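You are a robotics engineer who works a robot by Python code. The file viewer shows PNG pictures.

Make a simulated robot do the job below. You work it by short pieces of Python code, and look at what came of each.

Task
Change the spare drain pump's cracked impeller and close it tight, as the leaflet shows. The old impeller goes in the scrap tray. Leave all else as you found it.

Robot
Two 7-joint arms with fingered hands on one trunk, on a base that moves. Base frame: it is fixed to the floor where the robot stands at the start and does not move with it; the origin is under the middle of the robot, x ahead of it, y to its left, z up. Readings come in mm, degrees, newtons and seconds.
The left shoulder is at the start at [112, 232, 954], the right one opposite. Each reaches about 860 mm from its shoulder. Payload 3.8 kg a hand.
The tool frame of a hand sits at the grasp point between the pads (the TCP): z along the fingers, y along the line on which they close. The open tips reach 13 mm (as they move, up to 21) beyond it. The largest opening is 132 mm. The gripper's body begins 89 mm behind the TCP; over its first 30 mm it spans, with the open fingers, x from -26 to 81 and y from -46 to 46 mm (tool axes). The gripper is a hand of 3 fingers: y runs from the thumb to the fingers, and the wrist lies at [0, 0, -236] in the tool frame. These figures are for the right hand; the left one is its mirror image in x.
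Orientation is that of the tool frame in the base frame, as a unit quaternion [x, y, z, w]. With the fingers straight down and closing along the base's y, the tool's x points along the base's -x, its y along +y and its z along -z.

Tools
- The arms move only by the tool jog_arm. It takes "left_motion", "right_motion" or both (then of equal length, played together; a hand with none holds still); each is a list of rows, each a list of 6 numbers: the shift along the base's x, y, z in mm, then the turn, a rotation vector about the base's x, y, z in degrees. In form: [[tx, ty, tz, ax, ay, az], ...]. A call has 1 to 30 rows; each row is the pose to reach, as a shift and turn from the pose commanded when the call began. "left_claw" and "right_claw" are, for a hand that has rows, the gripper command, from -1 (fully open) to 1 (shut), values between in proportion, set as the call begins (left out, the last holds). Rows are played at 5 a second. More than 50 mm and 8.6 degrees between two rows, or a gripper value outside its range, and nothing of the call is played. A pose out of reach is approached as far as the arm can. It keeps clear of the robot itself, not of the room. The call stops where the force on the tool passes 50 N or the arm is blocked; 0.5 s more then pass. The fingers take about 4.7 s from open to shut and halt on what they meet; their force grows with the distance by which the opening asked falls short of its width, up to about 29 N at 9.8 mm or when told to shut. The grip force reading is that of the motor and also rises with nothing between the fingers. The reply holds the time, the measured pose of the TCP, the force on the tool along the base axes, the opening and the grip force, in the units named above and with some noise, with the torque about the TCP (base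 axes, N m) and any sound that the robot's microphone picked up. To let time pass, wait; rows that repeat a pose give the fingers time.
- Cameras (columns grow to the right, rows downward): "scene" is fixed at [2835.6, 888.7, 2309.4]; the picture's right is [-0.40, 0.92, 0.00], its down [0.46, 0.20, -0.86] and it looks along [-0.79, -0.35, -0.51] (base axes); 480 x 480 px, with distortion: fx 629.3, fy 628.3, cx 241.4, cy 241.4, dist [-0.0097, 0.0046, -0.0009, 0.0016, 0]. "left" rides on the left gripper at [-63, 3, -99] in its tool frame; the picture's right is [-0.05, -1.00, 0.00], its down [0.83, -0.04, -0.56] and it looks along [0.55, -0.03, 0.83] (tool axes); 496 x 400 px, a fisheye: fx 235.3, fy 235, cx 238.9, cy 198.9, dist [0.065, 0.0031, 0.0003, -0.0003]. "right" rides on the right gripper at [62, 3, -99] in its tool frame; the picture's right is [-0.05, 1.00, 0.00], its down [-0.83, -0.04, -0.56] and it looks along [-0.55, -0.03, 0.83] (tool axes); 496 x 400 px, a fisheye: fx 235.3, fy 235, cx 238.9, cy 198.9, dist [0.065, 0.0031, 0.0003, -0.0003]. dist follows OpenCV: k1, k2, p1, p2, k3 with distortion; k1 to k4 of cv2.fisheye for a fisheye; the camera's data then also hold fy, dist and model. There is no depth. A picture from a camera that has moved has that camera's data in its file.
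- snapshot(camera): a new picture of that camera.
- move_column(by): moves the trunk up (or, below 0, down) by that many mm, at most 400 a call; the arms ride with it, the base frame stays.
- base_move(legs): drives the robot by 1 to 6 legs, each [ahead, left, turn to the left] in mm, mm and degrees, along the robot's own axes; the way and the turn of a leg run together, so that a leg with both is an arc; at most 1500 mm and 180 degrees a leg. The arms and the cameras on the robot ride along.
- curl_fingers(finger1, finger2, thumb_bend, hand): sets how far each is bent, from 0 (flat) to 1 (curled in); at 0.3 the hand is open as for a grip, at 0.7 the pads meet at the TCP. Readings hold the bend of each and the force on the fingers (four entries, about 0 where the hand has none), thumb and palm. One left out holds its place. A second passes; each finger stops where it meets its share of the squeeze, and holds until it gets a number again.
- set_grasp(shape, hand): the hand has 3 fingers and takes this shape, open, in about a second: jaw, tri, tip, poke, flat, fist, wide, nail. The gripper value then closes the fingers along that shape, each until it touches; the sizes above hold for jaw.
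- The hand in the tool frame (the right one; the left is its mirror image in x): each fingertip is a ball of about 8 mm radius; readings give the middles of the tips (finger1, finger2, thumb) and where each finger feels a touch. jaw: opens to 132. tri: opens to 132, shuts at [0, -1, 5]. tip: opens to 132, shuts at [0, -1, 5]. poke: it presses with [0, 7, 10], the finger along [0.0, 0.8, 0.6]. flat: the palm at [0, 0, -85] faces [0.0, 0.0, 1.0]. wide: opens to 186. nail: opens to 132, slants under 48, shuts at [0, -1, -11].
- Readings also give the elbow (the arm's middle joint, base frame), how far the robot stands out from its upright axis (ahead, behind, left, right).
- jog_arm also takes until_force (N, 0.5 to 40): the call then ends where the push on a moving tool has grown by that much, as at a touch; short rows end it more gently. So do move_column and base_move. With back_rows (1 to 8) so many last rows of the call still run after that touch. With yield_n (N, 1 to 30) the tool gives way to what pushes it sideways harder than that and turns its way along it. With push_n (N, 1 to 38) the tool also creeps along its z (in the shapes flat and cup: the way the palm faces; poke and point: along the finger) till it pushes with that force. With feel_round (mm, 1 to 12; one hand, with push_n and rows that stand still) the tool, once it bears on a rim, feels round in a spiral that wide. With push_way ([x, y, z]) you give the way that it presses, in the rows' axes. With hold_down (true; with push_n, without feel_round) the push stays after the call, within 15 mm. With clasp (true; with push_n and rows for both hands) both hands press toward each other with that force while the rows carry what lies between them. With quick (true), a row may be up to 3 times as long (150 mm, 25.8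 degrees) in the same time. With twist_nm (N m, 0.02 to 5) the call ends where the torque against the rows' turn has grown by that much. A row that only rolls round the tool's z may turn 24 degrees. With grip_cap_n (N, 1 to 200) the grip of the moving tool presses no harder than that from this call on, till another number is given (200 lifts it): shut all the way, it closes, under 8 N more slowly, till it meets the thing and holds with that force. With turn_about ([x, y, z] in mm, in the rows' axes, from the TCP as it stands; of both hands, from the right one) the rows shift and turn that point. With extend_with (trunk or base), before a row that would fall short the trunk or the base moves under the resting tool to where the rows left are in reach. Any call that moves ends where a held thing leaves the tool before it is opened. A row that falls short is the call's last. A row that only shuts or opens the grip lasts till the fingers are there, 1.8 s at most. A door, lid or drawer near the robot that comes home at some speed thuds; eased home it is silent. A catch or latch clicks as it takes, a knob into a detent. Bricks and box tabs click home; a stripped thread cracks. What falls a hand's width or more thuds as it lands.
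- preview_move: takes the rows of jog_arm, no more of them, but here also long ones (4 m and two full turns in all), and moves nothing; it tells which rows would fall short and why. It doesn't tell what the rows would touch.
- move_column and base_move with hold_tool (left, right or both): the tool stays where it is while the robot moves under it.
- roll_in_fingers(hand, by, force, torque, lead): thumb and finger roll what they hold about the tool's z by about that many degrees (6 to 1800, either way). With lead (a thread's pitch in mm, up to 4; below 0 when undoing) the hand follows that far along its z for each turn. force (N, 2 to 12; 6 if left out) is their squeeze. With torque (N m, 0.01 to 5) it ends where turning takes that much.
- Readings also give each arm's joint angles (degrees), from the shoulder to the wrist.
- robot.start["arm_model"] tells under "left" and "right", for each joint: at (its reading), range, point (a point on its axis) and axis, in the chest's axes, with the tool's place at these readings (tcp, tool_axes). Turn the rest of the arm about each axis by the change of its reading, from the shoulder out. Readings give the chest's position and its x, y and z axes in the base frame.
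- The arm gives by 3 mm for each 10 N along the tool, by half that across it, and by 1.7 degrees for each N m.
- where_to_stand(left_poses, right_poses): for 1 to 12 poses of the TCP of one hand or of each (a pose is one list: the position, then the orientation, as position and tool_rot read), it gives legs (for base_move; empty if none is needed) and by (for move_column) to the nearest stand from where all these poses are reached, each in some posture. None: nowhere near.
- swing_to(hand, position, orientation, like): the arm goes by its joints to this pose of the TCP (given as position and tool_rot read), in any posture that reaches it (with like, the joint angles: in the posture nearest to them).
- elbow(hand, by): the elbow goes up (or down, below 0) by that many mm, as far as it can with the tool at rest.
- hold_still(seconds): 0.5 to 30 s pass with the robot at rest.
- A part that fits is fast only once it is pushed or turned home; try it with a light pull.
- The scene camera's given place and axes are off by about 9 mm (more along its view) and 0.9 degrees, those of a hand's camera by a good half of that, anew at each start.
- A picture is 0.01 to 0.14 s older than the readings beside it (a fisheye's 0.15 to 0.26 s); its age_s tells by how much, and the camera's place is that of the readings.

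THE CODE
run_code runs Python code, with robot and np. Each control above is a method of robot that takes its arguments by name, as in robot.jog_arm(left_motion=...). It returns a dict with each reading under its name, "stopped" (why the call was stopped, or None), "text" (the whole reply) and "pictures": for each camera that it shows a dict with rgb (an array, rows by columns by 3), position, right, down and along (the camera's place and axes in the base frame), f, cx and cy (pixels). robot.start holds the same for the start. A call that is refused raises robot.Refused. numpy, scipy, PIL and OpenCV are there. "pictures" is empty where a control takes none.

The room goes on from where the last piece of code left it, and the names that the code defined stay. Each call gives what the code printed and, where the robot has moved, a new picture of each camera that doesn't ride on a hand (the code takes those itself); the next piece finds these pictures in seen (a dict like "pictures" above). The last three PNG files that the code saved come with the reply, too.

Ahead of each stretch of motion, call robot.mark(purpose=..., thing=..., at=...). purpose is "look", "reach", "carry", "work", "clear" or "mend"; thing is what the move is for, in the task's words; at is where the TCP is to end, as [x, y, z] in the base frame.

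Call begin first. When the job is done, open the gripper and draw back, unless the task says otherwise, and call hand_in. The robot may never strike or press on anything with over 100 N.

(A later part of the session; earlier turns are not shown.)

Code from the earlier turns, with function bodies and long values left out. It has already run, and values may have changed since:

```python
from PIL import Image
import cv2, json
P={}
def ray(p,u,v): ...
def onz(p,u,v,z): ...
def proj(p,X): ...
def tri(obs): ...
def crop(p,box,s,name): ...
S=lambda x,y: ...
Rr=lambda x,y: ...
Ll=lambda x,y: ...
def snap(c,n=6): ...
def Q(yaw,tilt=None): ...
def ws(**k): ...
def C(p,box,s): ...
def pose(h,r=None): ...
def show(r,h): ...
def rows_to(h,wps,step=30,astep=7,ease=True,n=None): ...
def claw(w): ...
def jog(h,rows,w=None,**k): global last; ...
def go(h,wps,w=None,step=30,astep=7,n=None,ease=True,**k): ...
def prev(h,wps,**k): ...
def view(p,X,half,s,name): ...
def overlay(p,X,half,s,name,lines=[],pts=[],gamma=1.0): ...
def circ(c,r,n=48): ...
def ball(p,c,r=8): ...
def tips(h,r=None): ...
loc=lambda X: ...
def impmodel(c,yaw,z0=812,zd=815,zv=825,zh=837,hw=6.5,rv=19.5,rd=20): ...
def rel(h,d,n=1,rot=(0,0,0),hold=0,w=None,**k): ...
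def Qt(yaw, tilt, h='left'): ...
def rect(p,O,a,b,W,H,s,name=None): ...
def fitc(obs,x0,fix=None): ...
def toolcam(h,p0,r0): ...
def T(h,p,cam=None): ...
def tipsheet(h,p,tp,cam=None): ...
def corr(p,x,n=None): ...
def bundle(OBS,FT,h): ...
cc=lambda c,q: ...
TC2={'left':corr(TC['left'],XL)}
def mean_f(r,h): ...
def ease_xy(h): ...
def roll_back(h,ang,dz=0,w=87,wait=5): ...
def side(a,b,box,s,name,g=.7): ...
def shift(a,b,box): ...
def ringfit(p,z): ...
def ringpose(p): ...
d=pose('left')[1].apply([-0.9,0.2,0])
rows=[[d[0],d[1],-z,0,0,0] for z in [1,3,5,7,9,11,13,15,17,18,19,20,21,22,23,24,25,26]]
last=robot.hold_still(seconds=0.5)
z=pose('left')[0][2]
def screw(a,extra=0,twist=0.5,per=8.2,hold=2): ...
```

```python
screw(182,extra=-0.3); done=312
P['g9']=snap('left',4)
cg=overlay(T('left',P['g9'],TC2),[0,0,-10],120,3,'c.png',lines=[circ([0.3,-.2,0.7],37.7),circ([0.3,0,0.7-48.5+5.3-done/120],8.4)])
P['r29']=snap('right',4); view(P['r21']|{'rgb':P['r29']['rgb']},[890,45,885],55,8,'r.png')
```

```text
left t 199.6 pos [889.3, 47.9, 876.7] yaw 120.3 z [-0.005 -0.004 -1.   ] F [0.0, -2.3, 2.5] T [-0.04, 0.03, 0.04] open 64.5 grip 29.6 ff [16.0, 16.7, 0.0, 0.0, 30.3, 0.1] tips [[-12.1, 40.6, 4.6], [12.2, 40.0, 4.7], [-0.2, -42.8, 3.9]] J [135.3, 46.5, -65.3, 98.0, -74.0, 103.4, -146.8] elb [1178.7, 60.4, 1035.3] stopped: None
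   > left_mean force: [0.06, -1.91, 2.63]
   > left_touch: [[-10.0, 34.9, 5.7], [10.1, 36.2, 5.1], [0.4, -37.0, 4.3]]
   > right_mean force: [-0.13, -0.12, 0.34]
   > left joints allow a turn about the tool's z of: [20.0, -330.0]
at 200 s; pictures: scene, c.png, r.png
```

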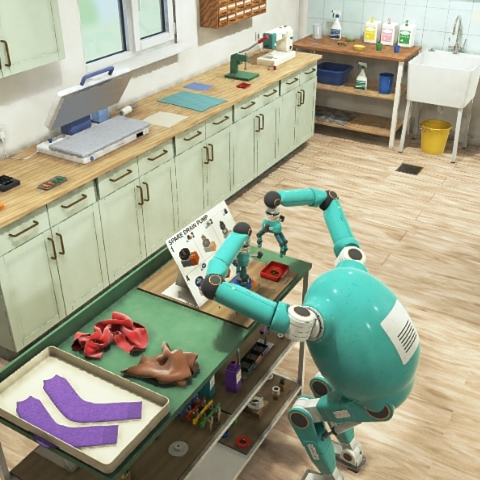

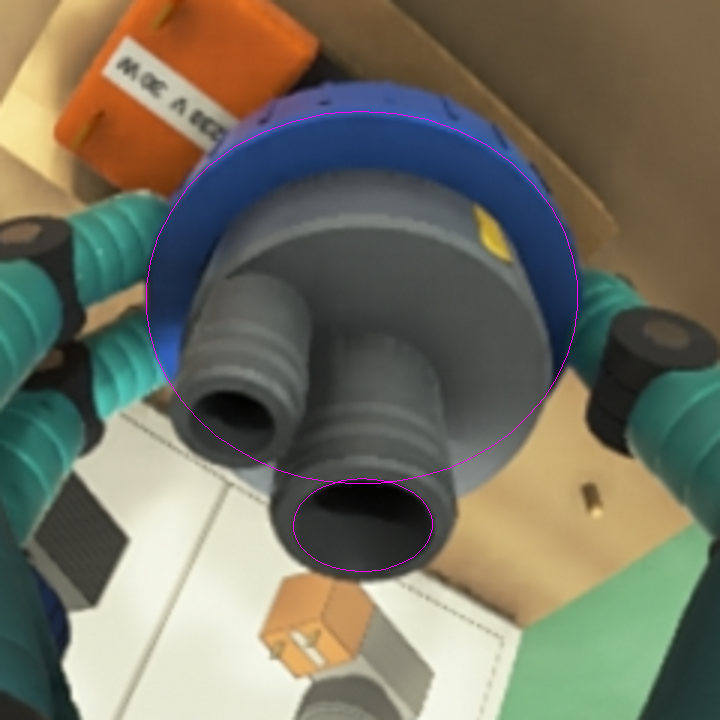

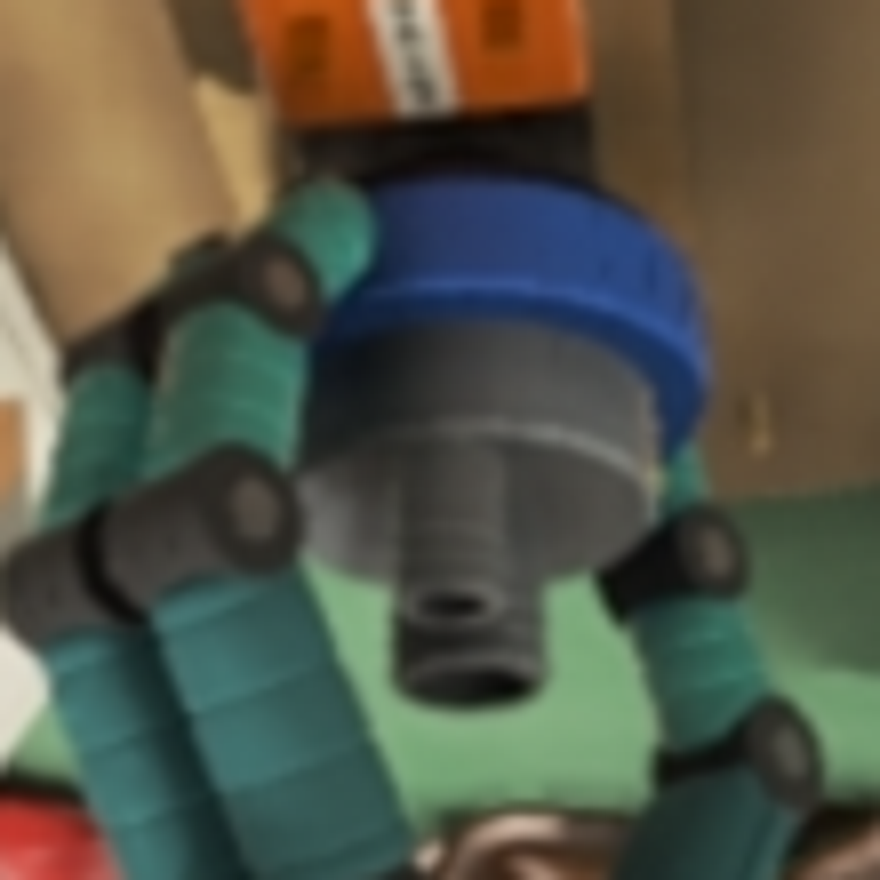

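```python
roll_back('left',316,dz=-2.0)
rel('left',[0,-0.3,0],n=1,hold=3,w=0)
screw(220,extra=0.3,twist=0.3,hold=2); done+=220
P['g10']=snap('left',4)
cg=overlay(T('left',P['g10'],TC2),[0,0,-10],120,3,'c.png',lines=[circ([0.3,-.2,-2],37.7),circ([0.3,0,-2-48.5+5.3-done/120],8.4)])
```

```text
left t 204.5 pos [891.1, 48.7, 873.8] yaw 76.6 z [-0.003 -0.002 -1.   ] F [0.2, 0.4, -0.1] T [0.02, -0.02, 0.0] open 84.6 grip 0.0 ff [0.0, 0.0, 0.1, 0.0, 0.0, 0.0] tips [[-11.9, 51.6, 4.7], [11.4, 52.5, 4.7], [-0.7, -53.3, 3.6]] J [155.4, 49.8, -94.2, 98.3, -59.5, 84.6, 161.8] elb [1183.0, 101.0, 1122.0] stopped: None
   > left joints allow a turn about the tool's z of: [340.0, -20.0]
left t 206.8 pos [891.2, 48.8, 873.6] yaw 76.5 z [-0.002 -0.001 -1.   ] F [-0.4, 1.0, 0.3] T [0.02, 0.01, -0.03] open 64.9 grip 28.7 ff [14.2, 14.9, 0.0, 0.0, 28.2, 0.0] tips [[-12.2, 40.4, 5.0], [12.5, 40.6, 4.8], [-0.2, -42.6, 4.1]] J [155.4, 49.8, -94.1, 98.4, -59.5, 84.6, 161.6] elb [1183.0, 101.0, 1122.0] stopped: None
   > left_mean force: [-0.24, 0.16, 0.17]
   > left_touch: [[-9.8, 36.3, 4.8], [9.7, 36.0, 4.8], [0.1, -37.0, 4.4]]
   > right_mean force: [0.13, -0.08, -0.06]
   > left joints allow a turn about the tool's z of: [340.0, -20.0]
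left t 212.7 pos [890.0, 45.9, 870.6] yaw -143.5 z [ 0.006 -0.004 -1.   ] F [-0.7, 0.6, -0.3] T [-0.01, 0.0, 0.03] open 64.9 grip 28.8 ff [14.3, 15.3, 0.1, 0.0, 28.7, 0.0] tips [[-12.2, 40.4, 5.0], [12.5, 40.6, 4.8], [0.2, -41.2, 3.7]] J [136.4, 46.7, -67.8, 98.0, -73.4, 102.0, -51.1] elb [1180.0, 61.5, 1040.3] stopped: None
   > left_mean force: [0.39, -0.63, -0.25]
   > left_touch: [[-10.5, 35.6, 5.7], [10.1, 36.3, 4.4], [0.0, -36.6, 4.0]]
   > right_mean force: [0.35, 0.03, -0.09]
   > left joints allow a turn about the tool's z of: [120.0, -240.0]
at 213 s; pictures: scene, c.png
```

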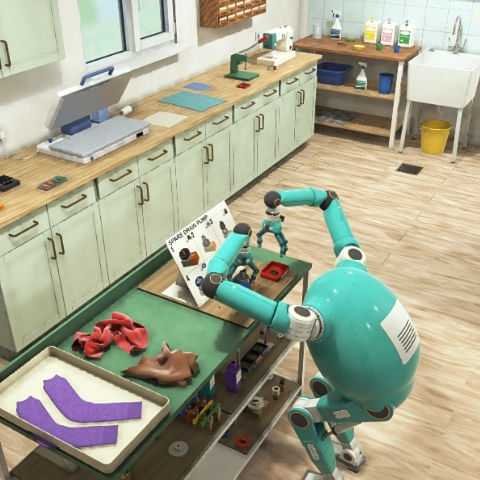

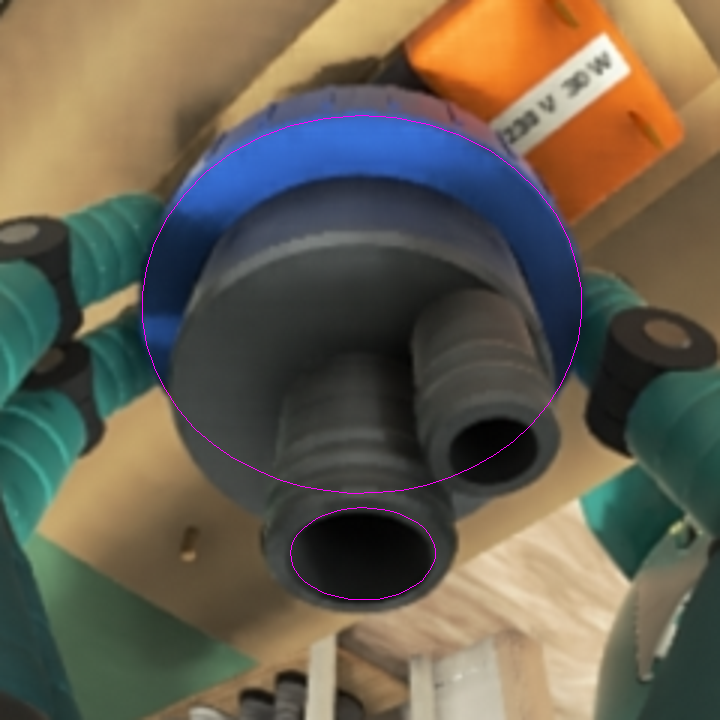

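```python
def yaw(h='left'):
    M=pose(h)[1].as_matrix(); return np.degrees(np.arctan2(-M[1,0],-M[0,0]))
y0=yaw(); screw(114,extra=0.2,twist=0.2,per=5,hold=2); done+=(y0-yaw())%360; print(done)
P['g11']=snap('left',4)
cg=overlay(T('left',P['g11'],TC2),[0,0,-10],120,3,'c.png',lines=[circ([0.3,-.2,-2.5],37.7),circ([0.3,0,-2.5-48.5],8.4)])
```

```text
left t 217.8 pos [890.6, 47.0, 871.2] yaw 102.2 z [-0.007 -0.002 -1.   ] F [-2.8, -1.4, 0.5] T [-0.05, 0.01, -0.01] open 64.9 grip 28.6 ff [14.9, 15.7, 0.1, 0.0, 27.6, 0.1] tips [[-12.5, 40.8, 5.3], [11.6, 40.6, 4.9], [0.2, -41.2, 3.7]] J [133.2, 45.9, -63.2, 98.5, -75.5, 104.6, -164.3] elb [1179.3, 59.7, 1022.5] stopped: None
   > left_mean force: [-1.72, -1.25, 0.07]
   > left_touch: [[-10.1, 35.3, 4.5], [9.8, 35.5, 5.5], [0.6, -37.6, 3.3]]
   > right_mean force: [0.26, 0.37, 0.25]
   > left joints allow a turn about the tool's z of: [10.0, -350.0]
646.2924250882852
at 218 s; pictures: scene, c.png
```

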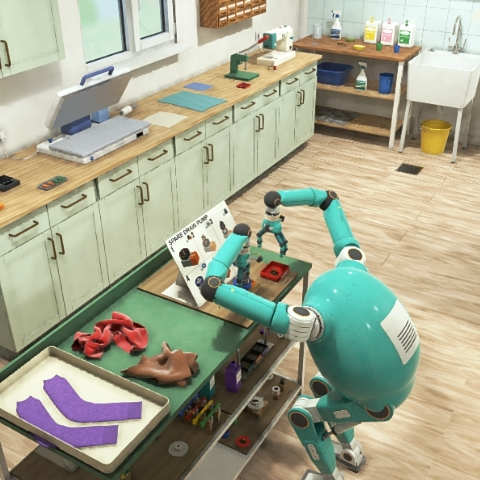

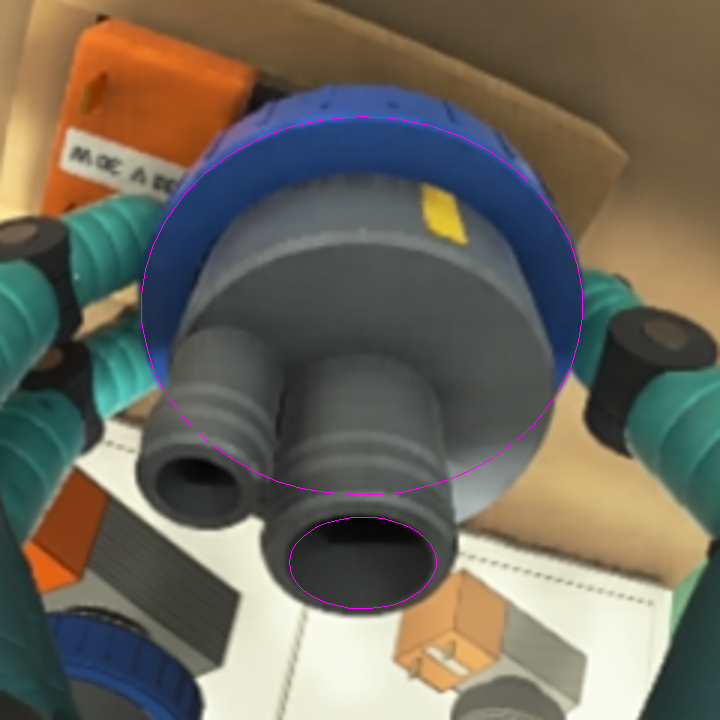

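```python
roll_back('left',160,dz=0)
rel('left',[0,0,0],n=1,hold=3,w=0)
y0=yaw(); screw(140,extra=0.2,twist=0.2,per=5,hold=2); done+=(y0-yaw())%360; print(done)
P['g12']=snap('left',4)
cg=overlay(T('left',P['g12'],TC2),[0,0,-10],120,3,'c.png',lines=[circ([0.3,-.2,-2.5],37.7),circ([0.3,0,-2.5-48.5],8.4)])
```

```text
left t 221.9 pos [891.4, 49.9, 870.7] yaw -97.2 z [ 0.006  0.002 -1.   ] F [0.2, 0.5, 0.6] T [-0.01, 0.0, 0.0] open 85.1 grip 0.1 ff [0.1, 0.0, 0.0, 0.0, 0.0, 0.1] tips [[-11.8, 50.9, 5.2], [12.0, 51.4, 5.9], [0.1, -52.5, 3.7]] J [145.7, 49.3, -80.9, 98.3, -66.4, 93.1, -8.1] elb [1188.9, 79.2, 1081.1] stopped: None
   > left joints allow a turn about the tool's z of: [170.0, -190.0]
left t 223.9 pos [891.0, 49.7, 870.8] yaw -97.5 z [ 0.005  0.004 -1.   ] F [-0.8, 0.1, 0.4] T [0.01, 0.02, -0.03] open 65.1 grip 29.1 ff [14.1, 14.1, 0.1, 0.0, 28.9, 0.0] tips [[-11.3, 40.4, 5.1], [12.3, 40.1, 5.0], [0.5, -42.4, 3.8]] J [145.6, 49.3, -80.9, 98.2, -66.4, 93.1, -8.3] elb [1188.9, 79.2, 1081.1] stopped: None
   > left_mean force: [-0.05, 0.22, 0.07]
   > left_touch: [[-9.4, 35.7, 5.0], [10.4, 34.8, 4.7], [-0.1, -36.9, 4.5]]
   > right_mean force: [-0.17, -0.02, -0.02]
   > left joints allow a turn about the tool's z of: [170.0, -190.0]
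left t 228.5 pos [891.0, 47.6, 869.0] yaw 166.8 z [-0.003 -0.006 -1.   ] F [-0.1, -0.6, 0.4] T [0.0, 0.01, -0.27] open 65.1 grip 29.1 ff [14.9, 14.2, 0.0, 0.0, 28.4, 0.0] tips [[-11.8, 40.8, 5.1], [12.3, 40.1, 5.0], [0.5, -42.4, 3.8]] J [137.5, 47.6, -69.6, 98.7, -72.6, 100.2, -101.0] elb [1186.1, 60.6, 1044.2] stopped: stopped in row 21 (left hand): the torque grew by the amount asked; the commanded pose is now the measured one
   > left_touch: [[-10.9, 36.2, 5.1], [10.0, 35.4, 5.1], [0.4, -37.0, 3.9]]
   > left joints allow a turn about the tool's z of: [70.0, -280.0]
   > stopped in row 21 (left hand): the torque grew by the amount asked; the commanded pose is now the measured one
741.963333332689
at 228 s; pictures: scene, c.png
```

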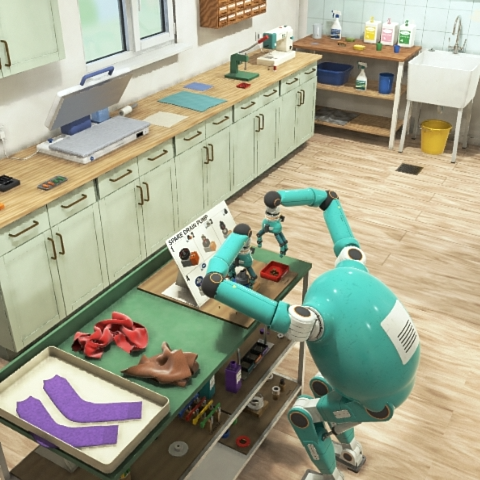

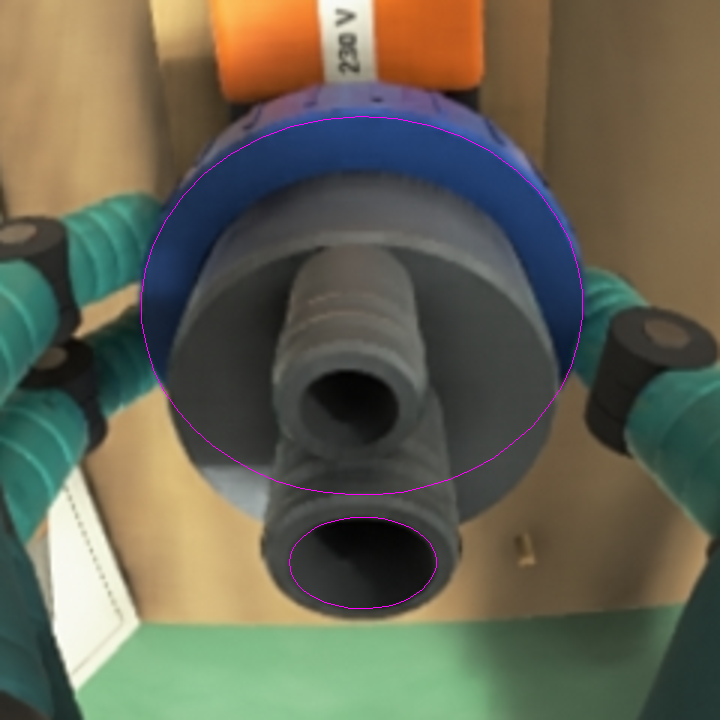

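```python
for k in range(4):
    y0=yaw()
    rel('left',[0,0,-0.03],n=2,rot=[0,0,-3.5],hold=1,twist_nm=1.0); done+=(y0-yaw()+180)%360-180
    tq=last['left_wrist_torque'][2]; print('done',done,'tq',tq)
    if last['stopped'] or abs(tq)>0.6: break
P['g13']=snap('left',4)
side(P['g12'],P['g13'],(150,50,330,280),4,'c.png')
```

```text
left t 229.7 pos [891.1, 47.3, 868.9] yaw 163.7 z [-0.003 -0.006 -1.   ] F [-2.5, -1.5, 3.9] T [0.01, 0.03, 0.28] open 65.0 grip 29.0 ff [14.7, 15.7, 0.0, 0.1, 27.2, 0.1] tips [[-11.8, 40.8, 5.1], [12.3, 40.1, 5.0], [-0.1, -42.0, 4.1]] J [137.2, 47.5, -69.2, 98.7, -72.9, 100.4, -103.9] elb [1182.7, 63.6, 1041.4] stopped: None
   > left_touch: [[-8.9, 36.8, 5.2], [10.0, 35.3, 5.4], [0.0, -37.4, 4.3]]
   > left joints allow a turn about the tool's z of: [70.0, -290.0]
done 745.0762548994145 tq 0.28
left t 230.4 pos [891.0, 47.2, 869.0] yaw 160.9 z [-0.003 -0.008 -1.   ] F [0.1, -2.5, 0.8] T [0.02, 0.01, 0.57] open 65.0 grip 29.2 ff [13.4, 16.7, 0.1, 0.0, 26.8, 0.0] tips [[-11.8, 40.8, 5.1], [12.3, 40.1, 5.0], [-0.1, -42.0, 4.1]] J [137.0, 47.4, -68.8, 98.7, -73.1, 100.6, -106.6] elb [1182.8, 64.7, 1042.0] stopped: None
   > left_touch: [[-8.9, 35.8, 5.2], [9.9, 34.4, 5.8], [0.0, -37.6, 3.9]]
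   > left joints allow a turn about the tool's z of: [60.0, -290.0]
done 747.864241901751 tq 0.57
left t 231.1 pos [891.1, 47.3, 868.8] yaw 157.9 z [-0.006 -0.009 -1.   ] F [-2.2, -2.1, 1.8] T [0.02, -0.05, 0.74] open 65.2 grip 28.8 ff [13.8, 17.5, 0.0, 0.0, 26.7, 0.1] tips [[-11.8, 40.8, 5.1], [12.3, 40.1, 5.0], [-0.1, -42.0, 4.1]] J [136.6, 47.5, -68.4, 98.9, -73.3, 100.8, -109.5] elb [1183.5, 64.8, 1041.8] stopped: None
   > left_touch: [[-9.1, 37.0, 5.2], [9.8, 35.9, 4.1], [-0.3, -37.0, 3.4]]
   > left joints allow a turn about the tool's z of: [60.0, -300.0]
done 750.8993854639481 tq 0.74
at 231 s; pictures: scene, c.png
```

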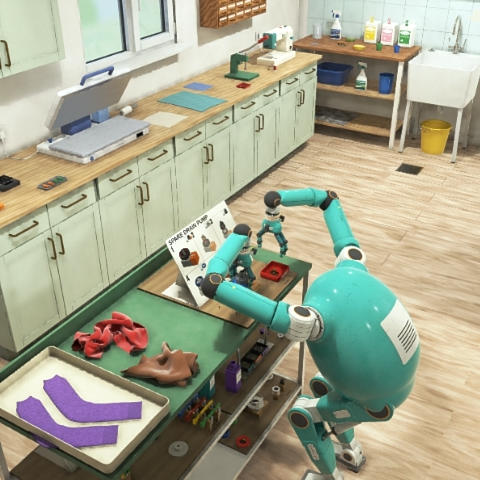

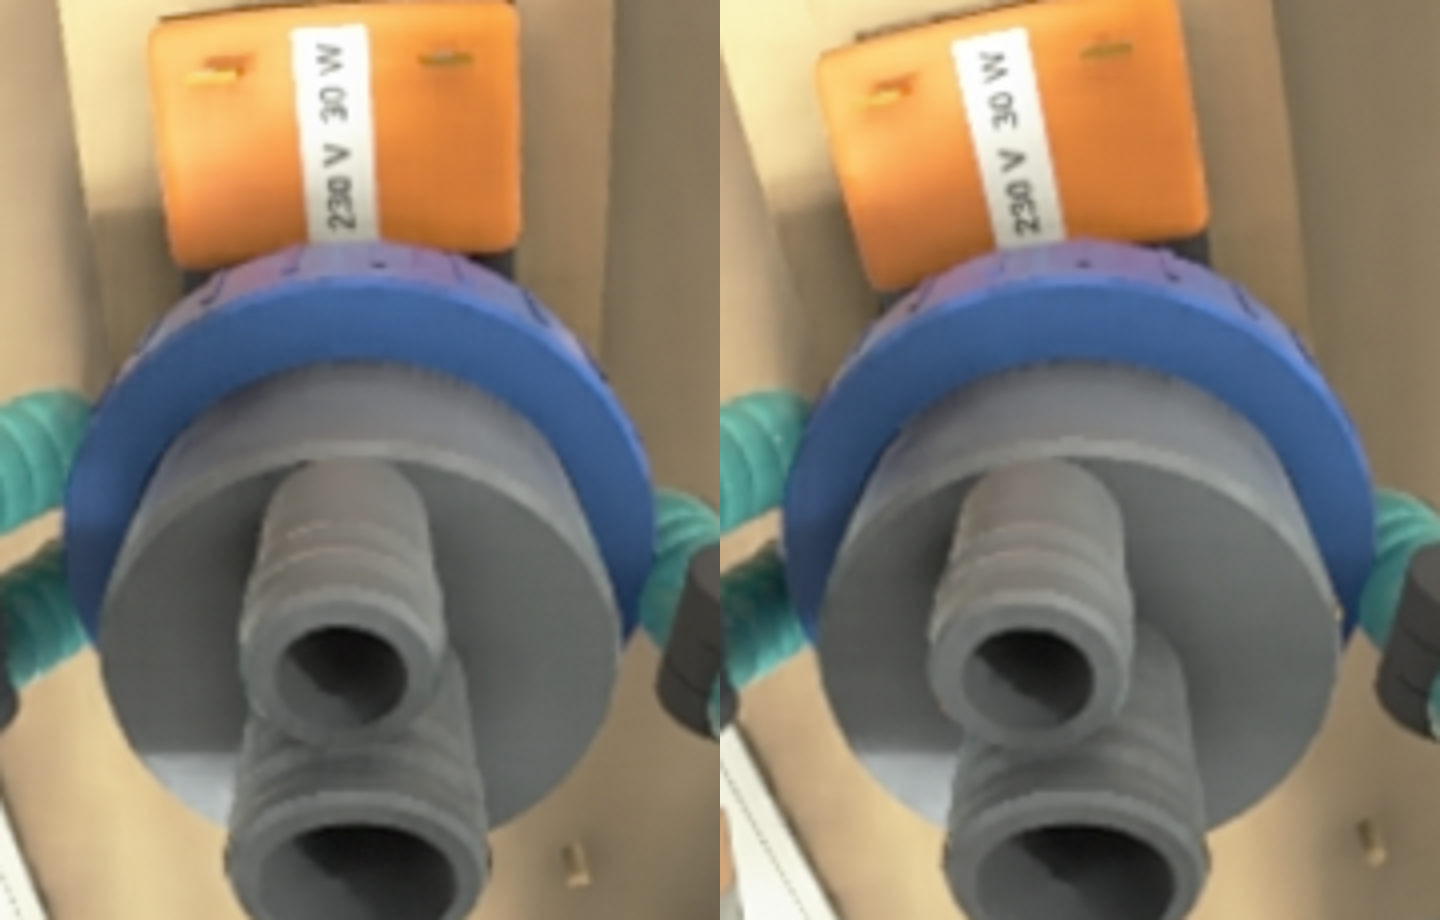

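```python
last=robot.hold_still(seconds=1.0); show(last,'left')
P['g14']=snap('left',6)
def polar(p,z,r0,r1,cx=0.3,cy=-0.2,zz=None):
    q=T('left',p,TC2); th=np.radians(np.arange(-60,60,0.1)); rows=[]
    for r,z_ in zip(np.linspace(r0,r1,60),np.linspace(z,z if zz is None else zz,60)):
        rows.append(proj(q,np.stack([cx-r*np.cos(th),cy-r*np.sin(th),0*th+z_],1)))
    uv=np.array(rows,np.float32); return cv2.remap(p['rgb'],uv[...,0],uv[...,1],cv2.INTER_CUBIC)
ims=[]
for k,zt in (('l8',-7),('l9',-7),('g12',-2.5),('g13',-2.5),('g14',-2.5)):
    a=polar(P[k],zt+12,37.9,37.9,zz=zt+1); b=polar(P[k],zt+33,62,48)
    g=a.astype(float).sum(2)[20:50].mean(0); g=g-cv2.GaussianBlur(g[None],(0,0),25)[0]
    from scipy.signal import find_peaks
    pk=find_peaks(-g,distance=100)[0]*0.1-60
    w=(b[...,2]>0.7*b[...,0])&(b[...,0]>150); lab=np.where(w)[1].mean()*0.1-60
    print(k,'ribs',pk.round(1),'label',round(lab,1))
    ims+=[np.clip(a*1.8,0,255).astype(np.uint8),b]
Image.fromarray(np.vstack(ims)).save('a.png')
for k,zt in (('l8',-7),('g14',-2.5)):
    overlay(T('left',P[k],TC2),[0,0,-20],105,4,k+'.png',lines=[circ([0.3,-.2,zt],37.7),circ([0.3,0,zt-48.5],8.4)],gamma=.7)
```

```text
left t 232.1 pos [891.2, 47.3, 868.8] yaw 157.9 z [-0.006 -0.009 -1.   ] F [-1.6, -3.4, 2.5] T [0.02, 0.0, 0.73] open 65.2 grip 28.1 ff [13.9, 17.6, 0.0, 0.0, 26.7, 0.0] tips [[-11.8, 40.8, 5.1], [12.3, 40.1, 5.0], [-0.1, -42.0, 4.1]] J [136.6, 47.5, -68.4, 98.9, -73.3, 100.8, -109.5] elb [1183.5, 64.8, 1041.8] stopped: None
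   > left_mean force: [-2.06, -3.09, 2.56]
   > left_touch: [[-8.5, 36.2, 5.8], [9.6, 35.6, 4.6], [0.4, -36.8, 3.7]]
   > right_mean force: [-0.06, 0.0, -0.15]
l8 ribs [-47.5 -34.2 -18.8  -3.3  11.4  26.8  41.3  55.9] label -34.1
l9 ribs [-48.7 -34.8 -19.   -3.3  10.9  26.8  41.6  54.8] label -10.1
g12 ribs [-57.9 -46.  -31.1  -9.5   0.6  11.4  29.9  49.1  59.1] label -6.7
g13 ribs [-59.8 -45.  -33.8 -18.5  -7.1   3.6  18.7  29.5  49.1  59.1] label -13.8
g14 ribs [-57.2 -44.9 -30.  -19.2  -7.5   2.8  13.3  28.8  40.3  50.8] label -14.5
at 232 s; pictures: scene, a.png, l8.png, g14.png
```

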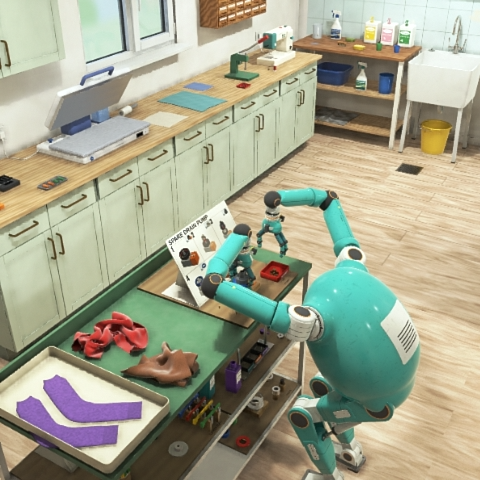

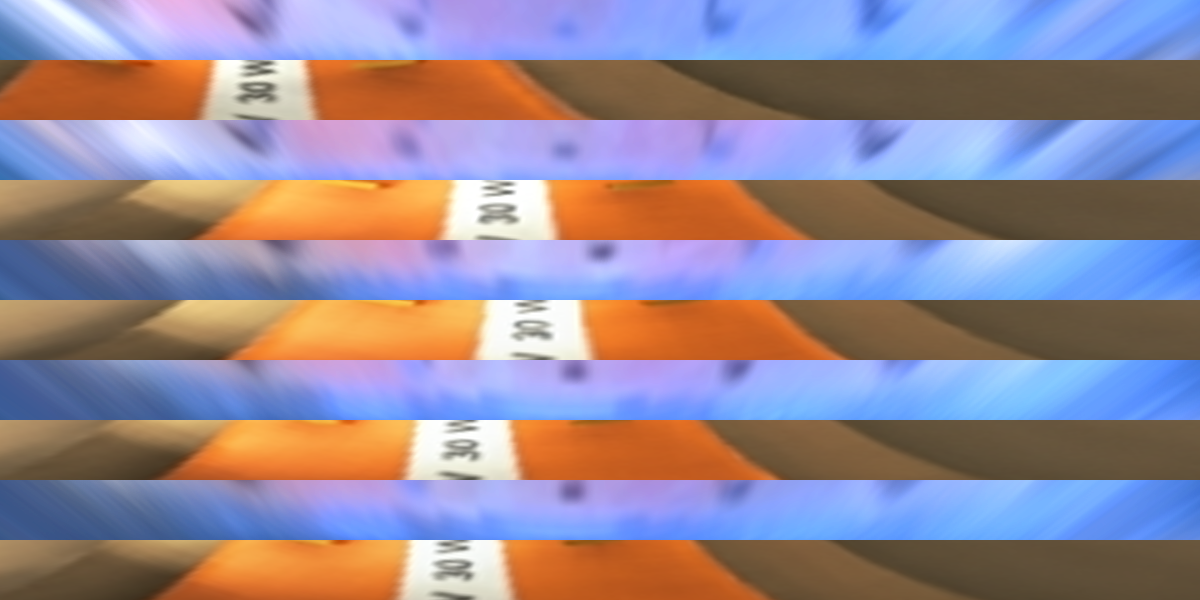

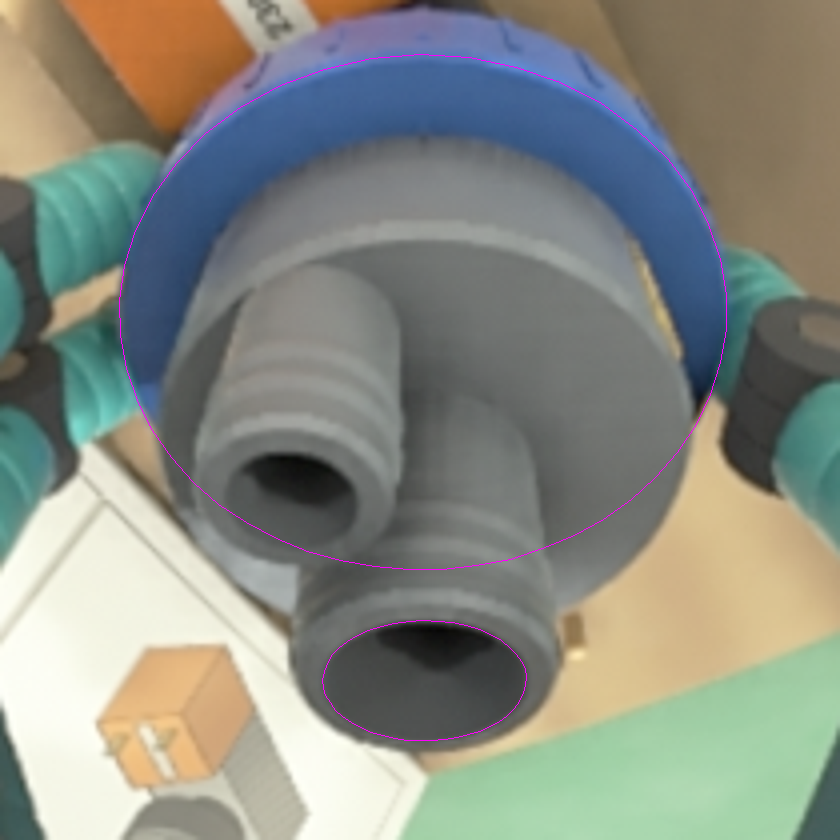

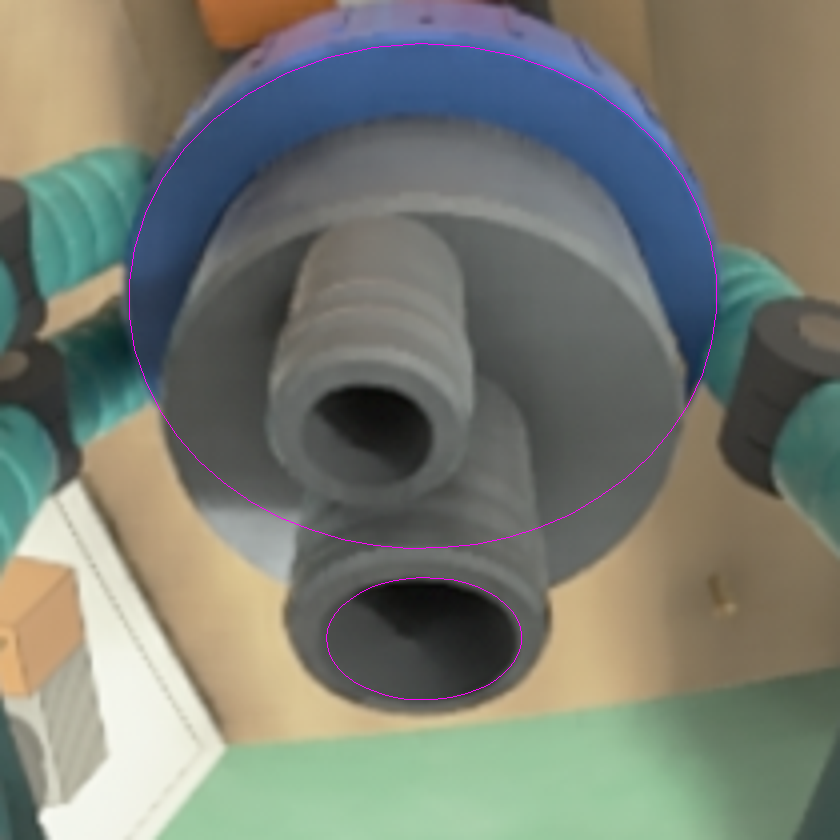

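```python
for k in range(3):
    y0=yaw()
    rel('left',(ease_xy('left') if k==0 else np.zeros(3)),n=2,rot=[0,0,-3.0],hold=1,twist_nm=0.6); done+=(y0-yaw()+180)%360-180
    tq=last['left_wrist_torque'][2]; print('done',done,'tq',tq)
    if last['stopped'] or abs(tq)>1.0 or tq<0.7: break
P['g15']=snap('left',6)
ims=[]
for k,zt in (('g14',-2.5),('g15',-2.5)):
    a=polar(P[k],zt+12,37.9,37.9,zz=zt+1); b=polar(P[k],zt+33,62,48); ims+=[np.clip(a*1.8,0,255).astype(np.uint8),b]
Image.fromarray(np.vstack(ims)).save('a.png')
P['r30']=snap('right',4); view(P['r21']|{'rgb':P['r30']['rgb']},[890,45,870],70,7,'r.png')
```

```text
left t 232.9 pos [891.1, 47.1, 868.8] yaw 155.2 z [-0.004 -0.007 -1.   ] F [0.6, -0.6, 2.0] T [0.01, 0.0, 1.01] open 65.2 grip 28.9 ff [12.4, 17.1, 0.0, 0.1, 28.1, 0.0] tips [[-11.8, 40.8, 5.1], [12.3, 40.1, 5.0], [-0.1, -42.0, 4.1]] J [136.4, 47.3, -68.1, 98.7, -73.5, 101.1, -112.4] elb [1179.4, 61.2, 1037.6] stopped: None
   > left_touch: [[-8.5, 35.6, 4.6], [9.9, 35.0, 5.3], [-0.2, -37.2, 4.6]]
   > left joints allow a turn about the tool's z of: [60.0, -300.0]
done 753.5726395795662 tq 1.01
at 233 s; pictures: scene, a.png, r.png
```

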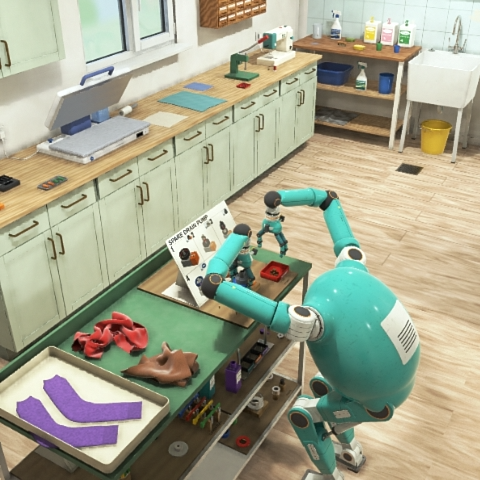

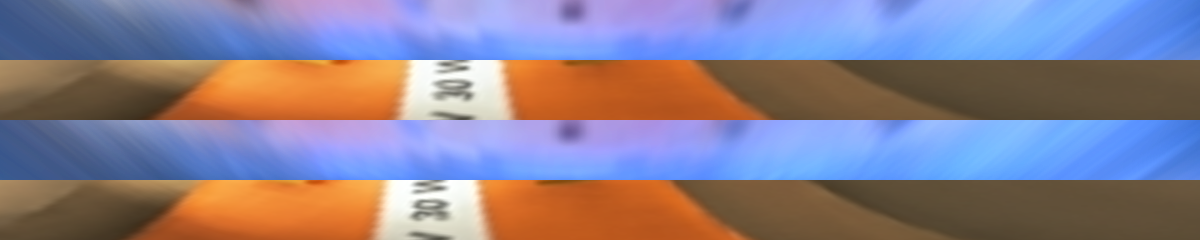

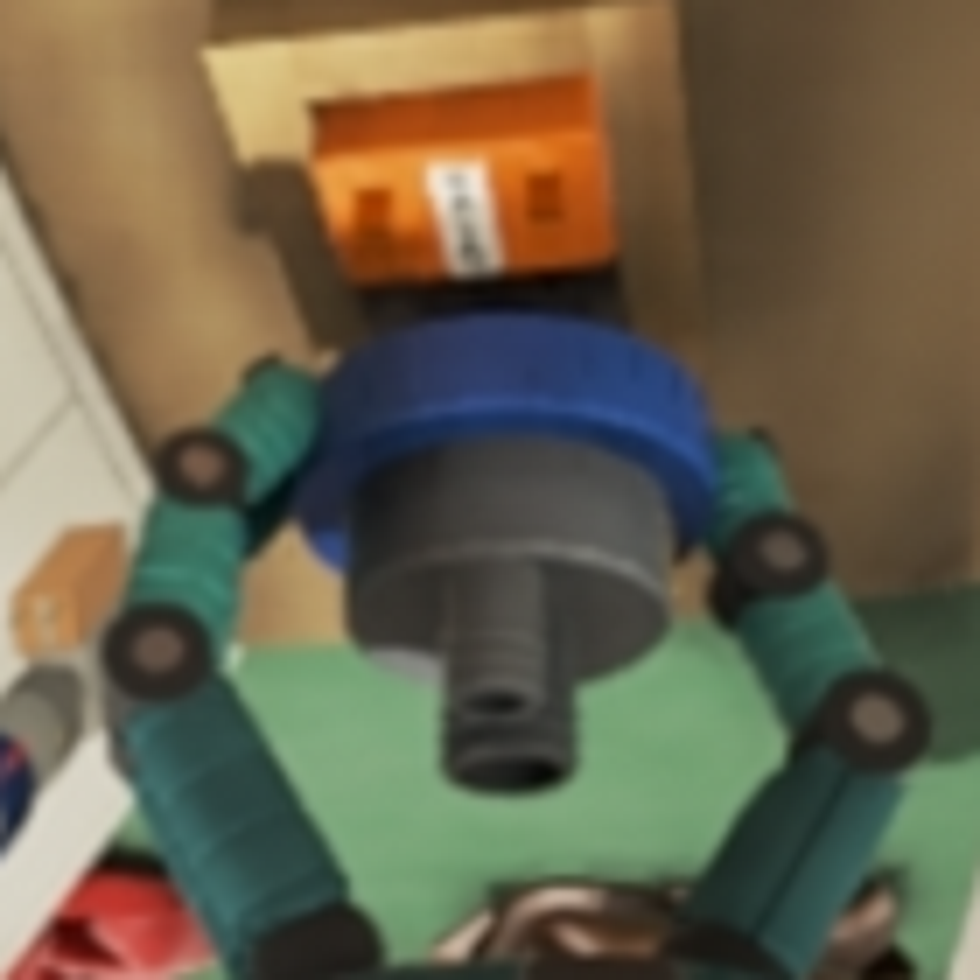

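```python
robot.mark(purpose='clear',thing='blue ring of the pump',at=[935,105,1005])
rel('left',[0,0,0.5],n=1,hold=3,w=110)
rows=rows_to('left',[([891,47.3,950],None),([935,105,1005],None)],step=26)
jog('left',rows+[rows[-1]]*2)
P['z1']=snap('left',4); P['z2']=snap('right',4); P['z3']=snap('scene',6)
crop(P['z1'],(0,0,496,400),2,'l.png'); crop(P['z2'],(0,0,496,400),2,'r.png'); side(P['scene'],P['z3'],(0,180,330,480),2,'s.png',1.0)
```

```text
left t 235.1 pos [890.7, 47.9, 868.8] yaw 153.4 z [-0.006 -0.007 -1.   ] F [0.2, 0.0, -0.3] T [-0.03, 0.01, 0.02] open 108.6 grip 0.1 ff [0.0, 0.1, 0.0, 0.0, 0.1, 0.0] tips [[-11.5, 63.1, 4.6], [11.6, 63.4, 5.2], [0.1, -64.1, 3.7]] J [136.3, 47.2, -67.9, 98.8, -73.5, 101.1, -113.8] elb [1183.2, 60.3, 1039.0] stopped: None
   > left_mean force: [0.04, 0.01, -0.16]
   > right_mean force: [0.22, 0.27, 0.25]
   > left joints allow a turn about the tool's z of: [60.0, -300.0]
left t 237.2 pos [934.8, 103.0, 1007.1] yaw 153.4 z [-0.004 -0.009 -1.   ] F [-0.5, 0.0, -0.4] T [-0.01, -0.03, 0.0] open 108.6 grip 0.0 ff [0.1, 0.0, 0.1, 0.1, 0.0, 0.0] tips [[-11.5, 63.1, 4.6], [11.6, 63.4, 5.2], [0.1, -64.1, 3.7]] J [152.6, 53.7, -64.9, 97.8, -56.1, 110.5, -111.0] elb [1210.0, 100.0, 1117.9] stopped: None
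   > left_mean force: [0.16, 0.34, 0.04]
   > right_mean force: [0.17, -0.02, 0.0]
   > left joints allow a turn about the tool's z of: [60.0, -290.0]
at 237 s; pictures: scene, l.png, r.png, s.png
```

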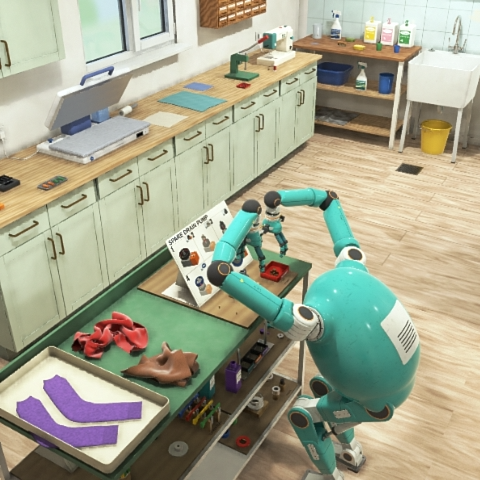

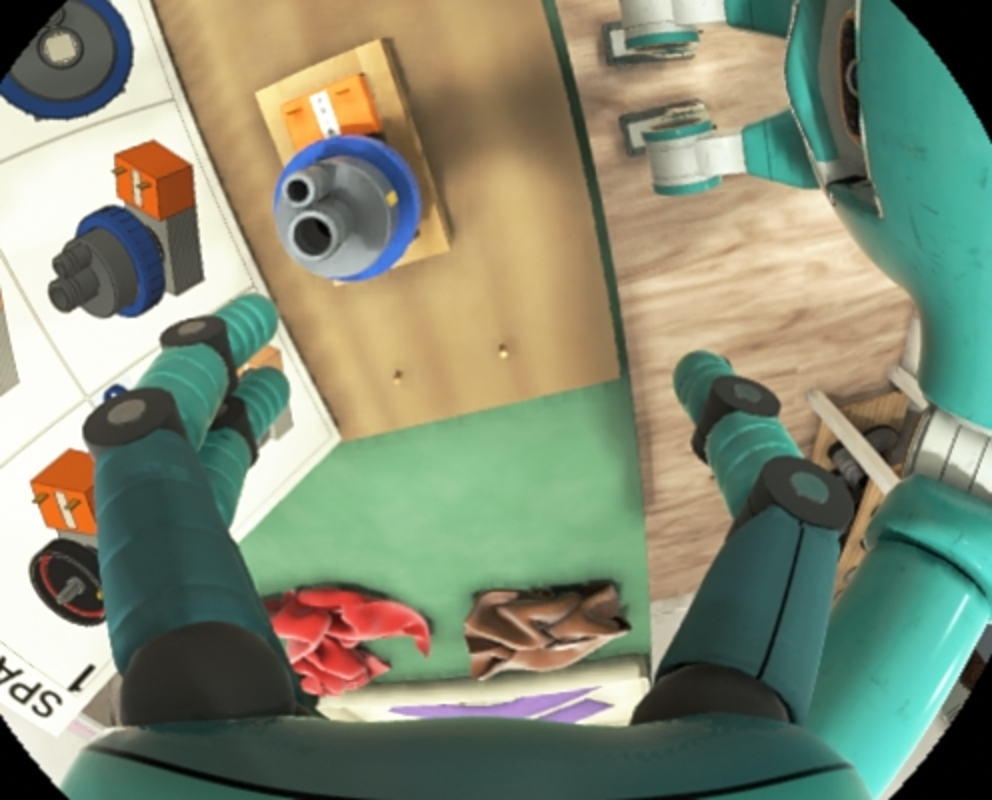

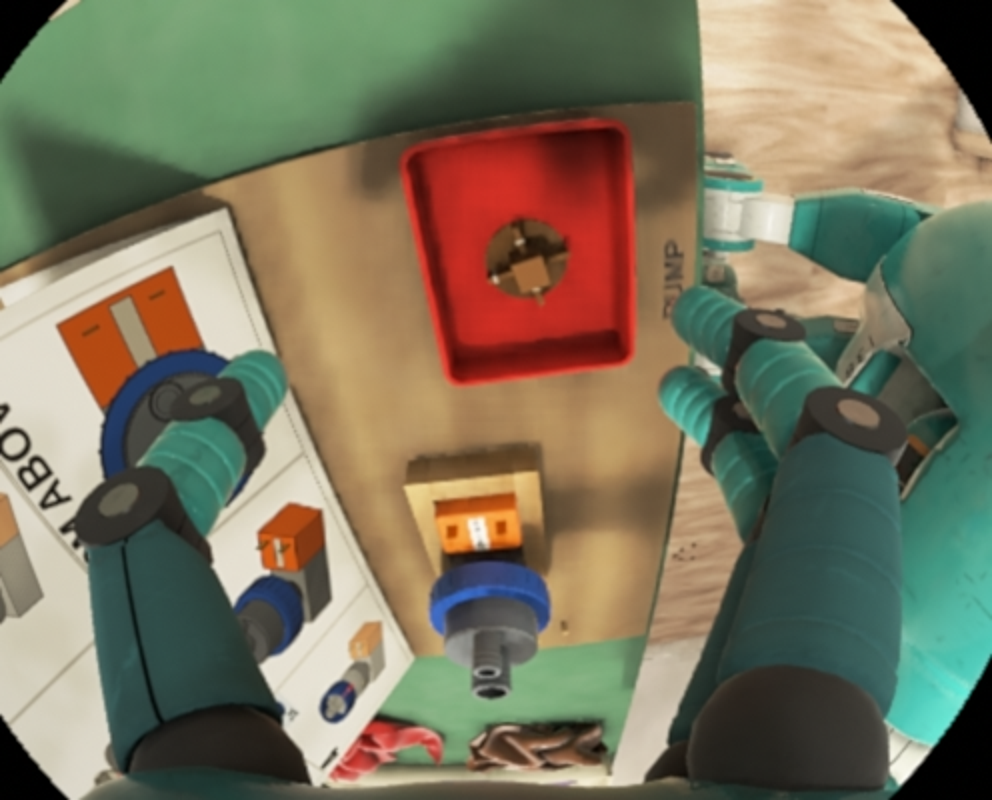

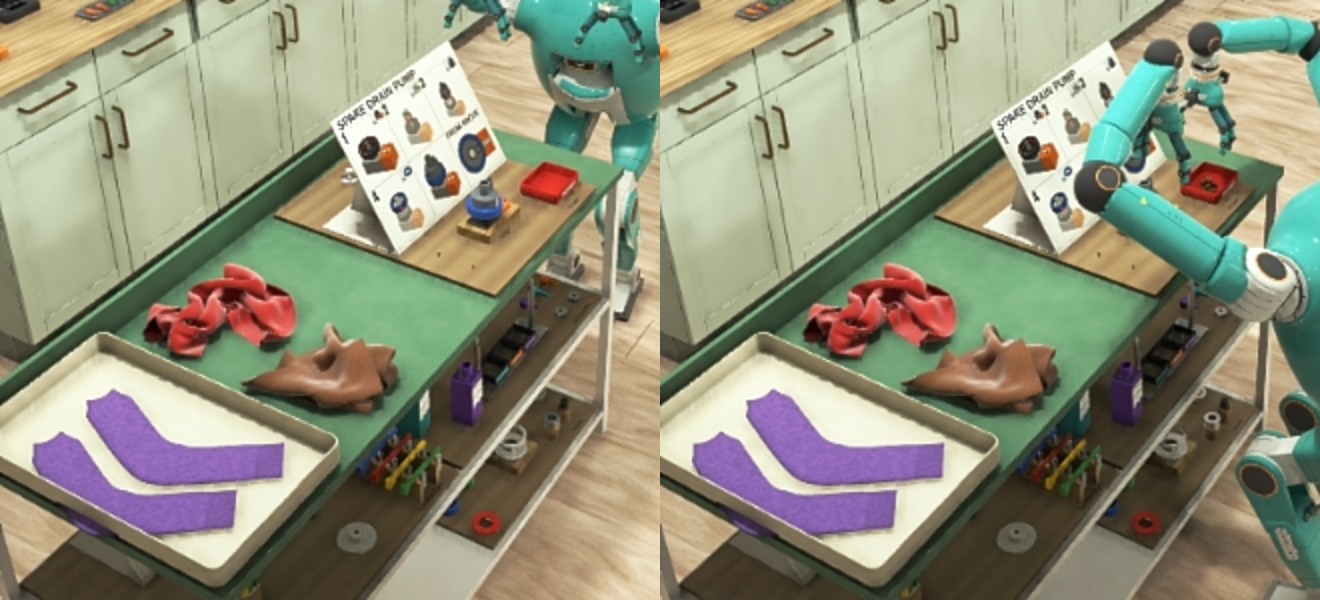

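Request:
hand_in()

```text
Handed in.
```

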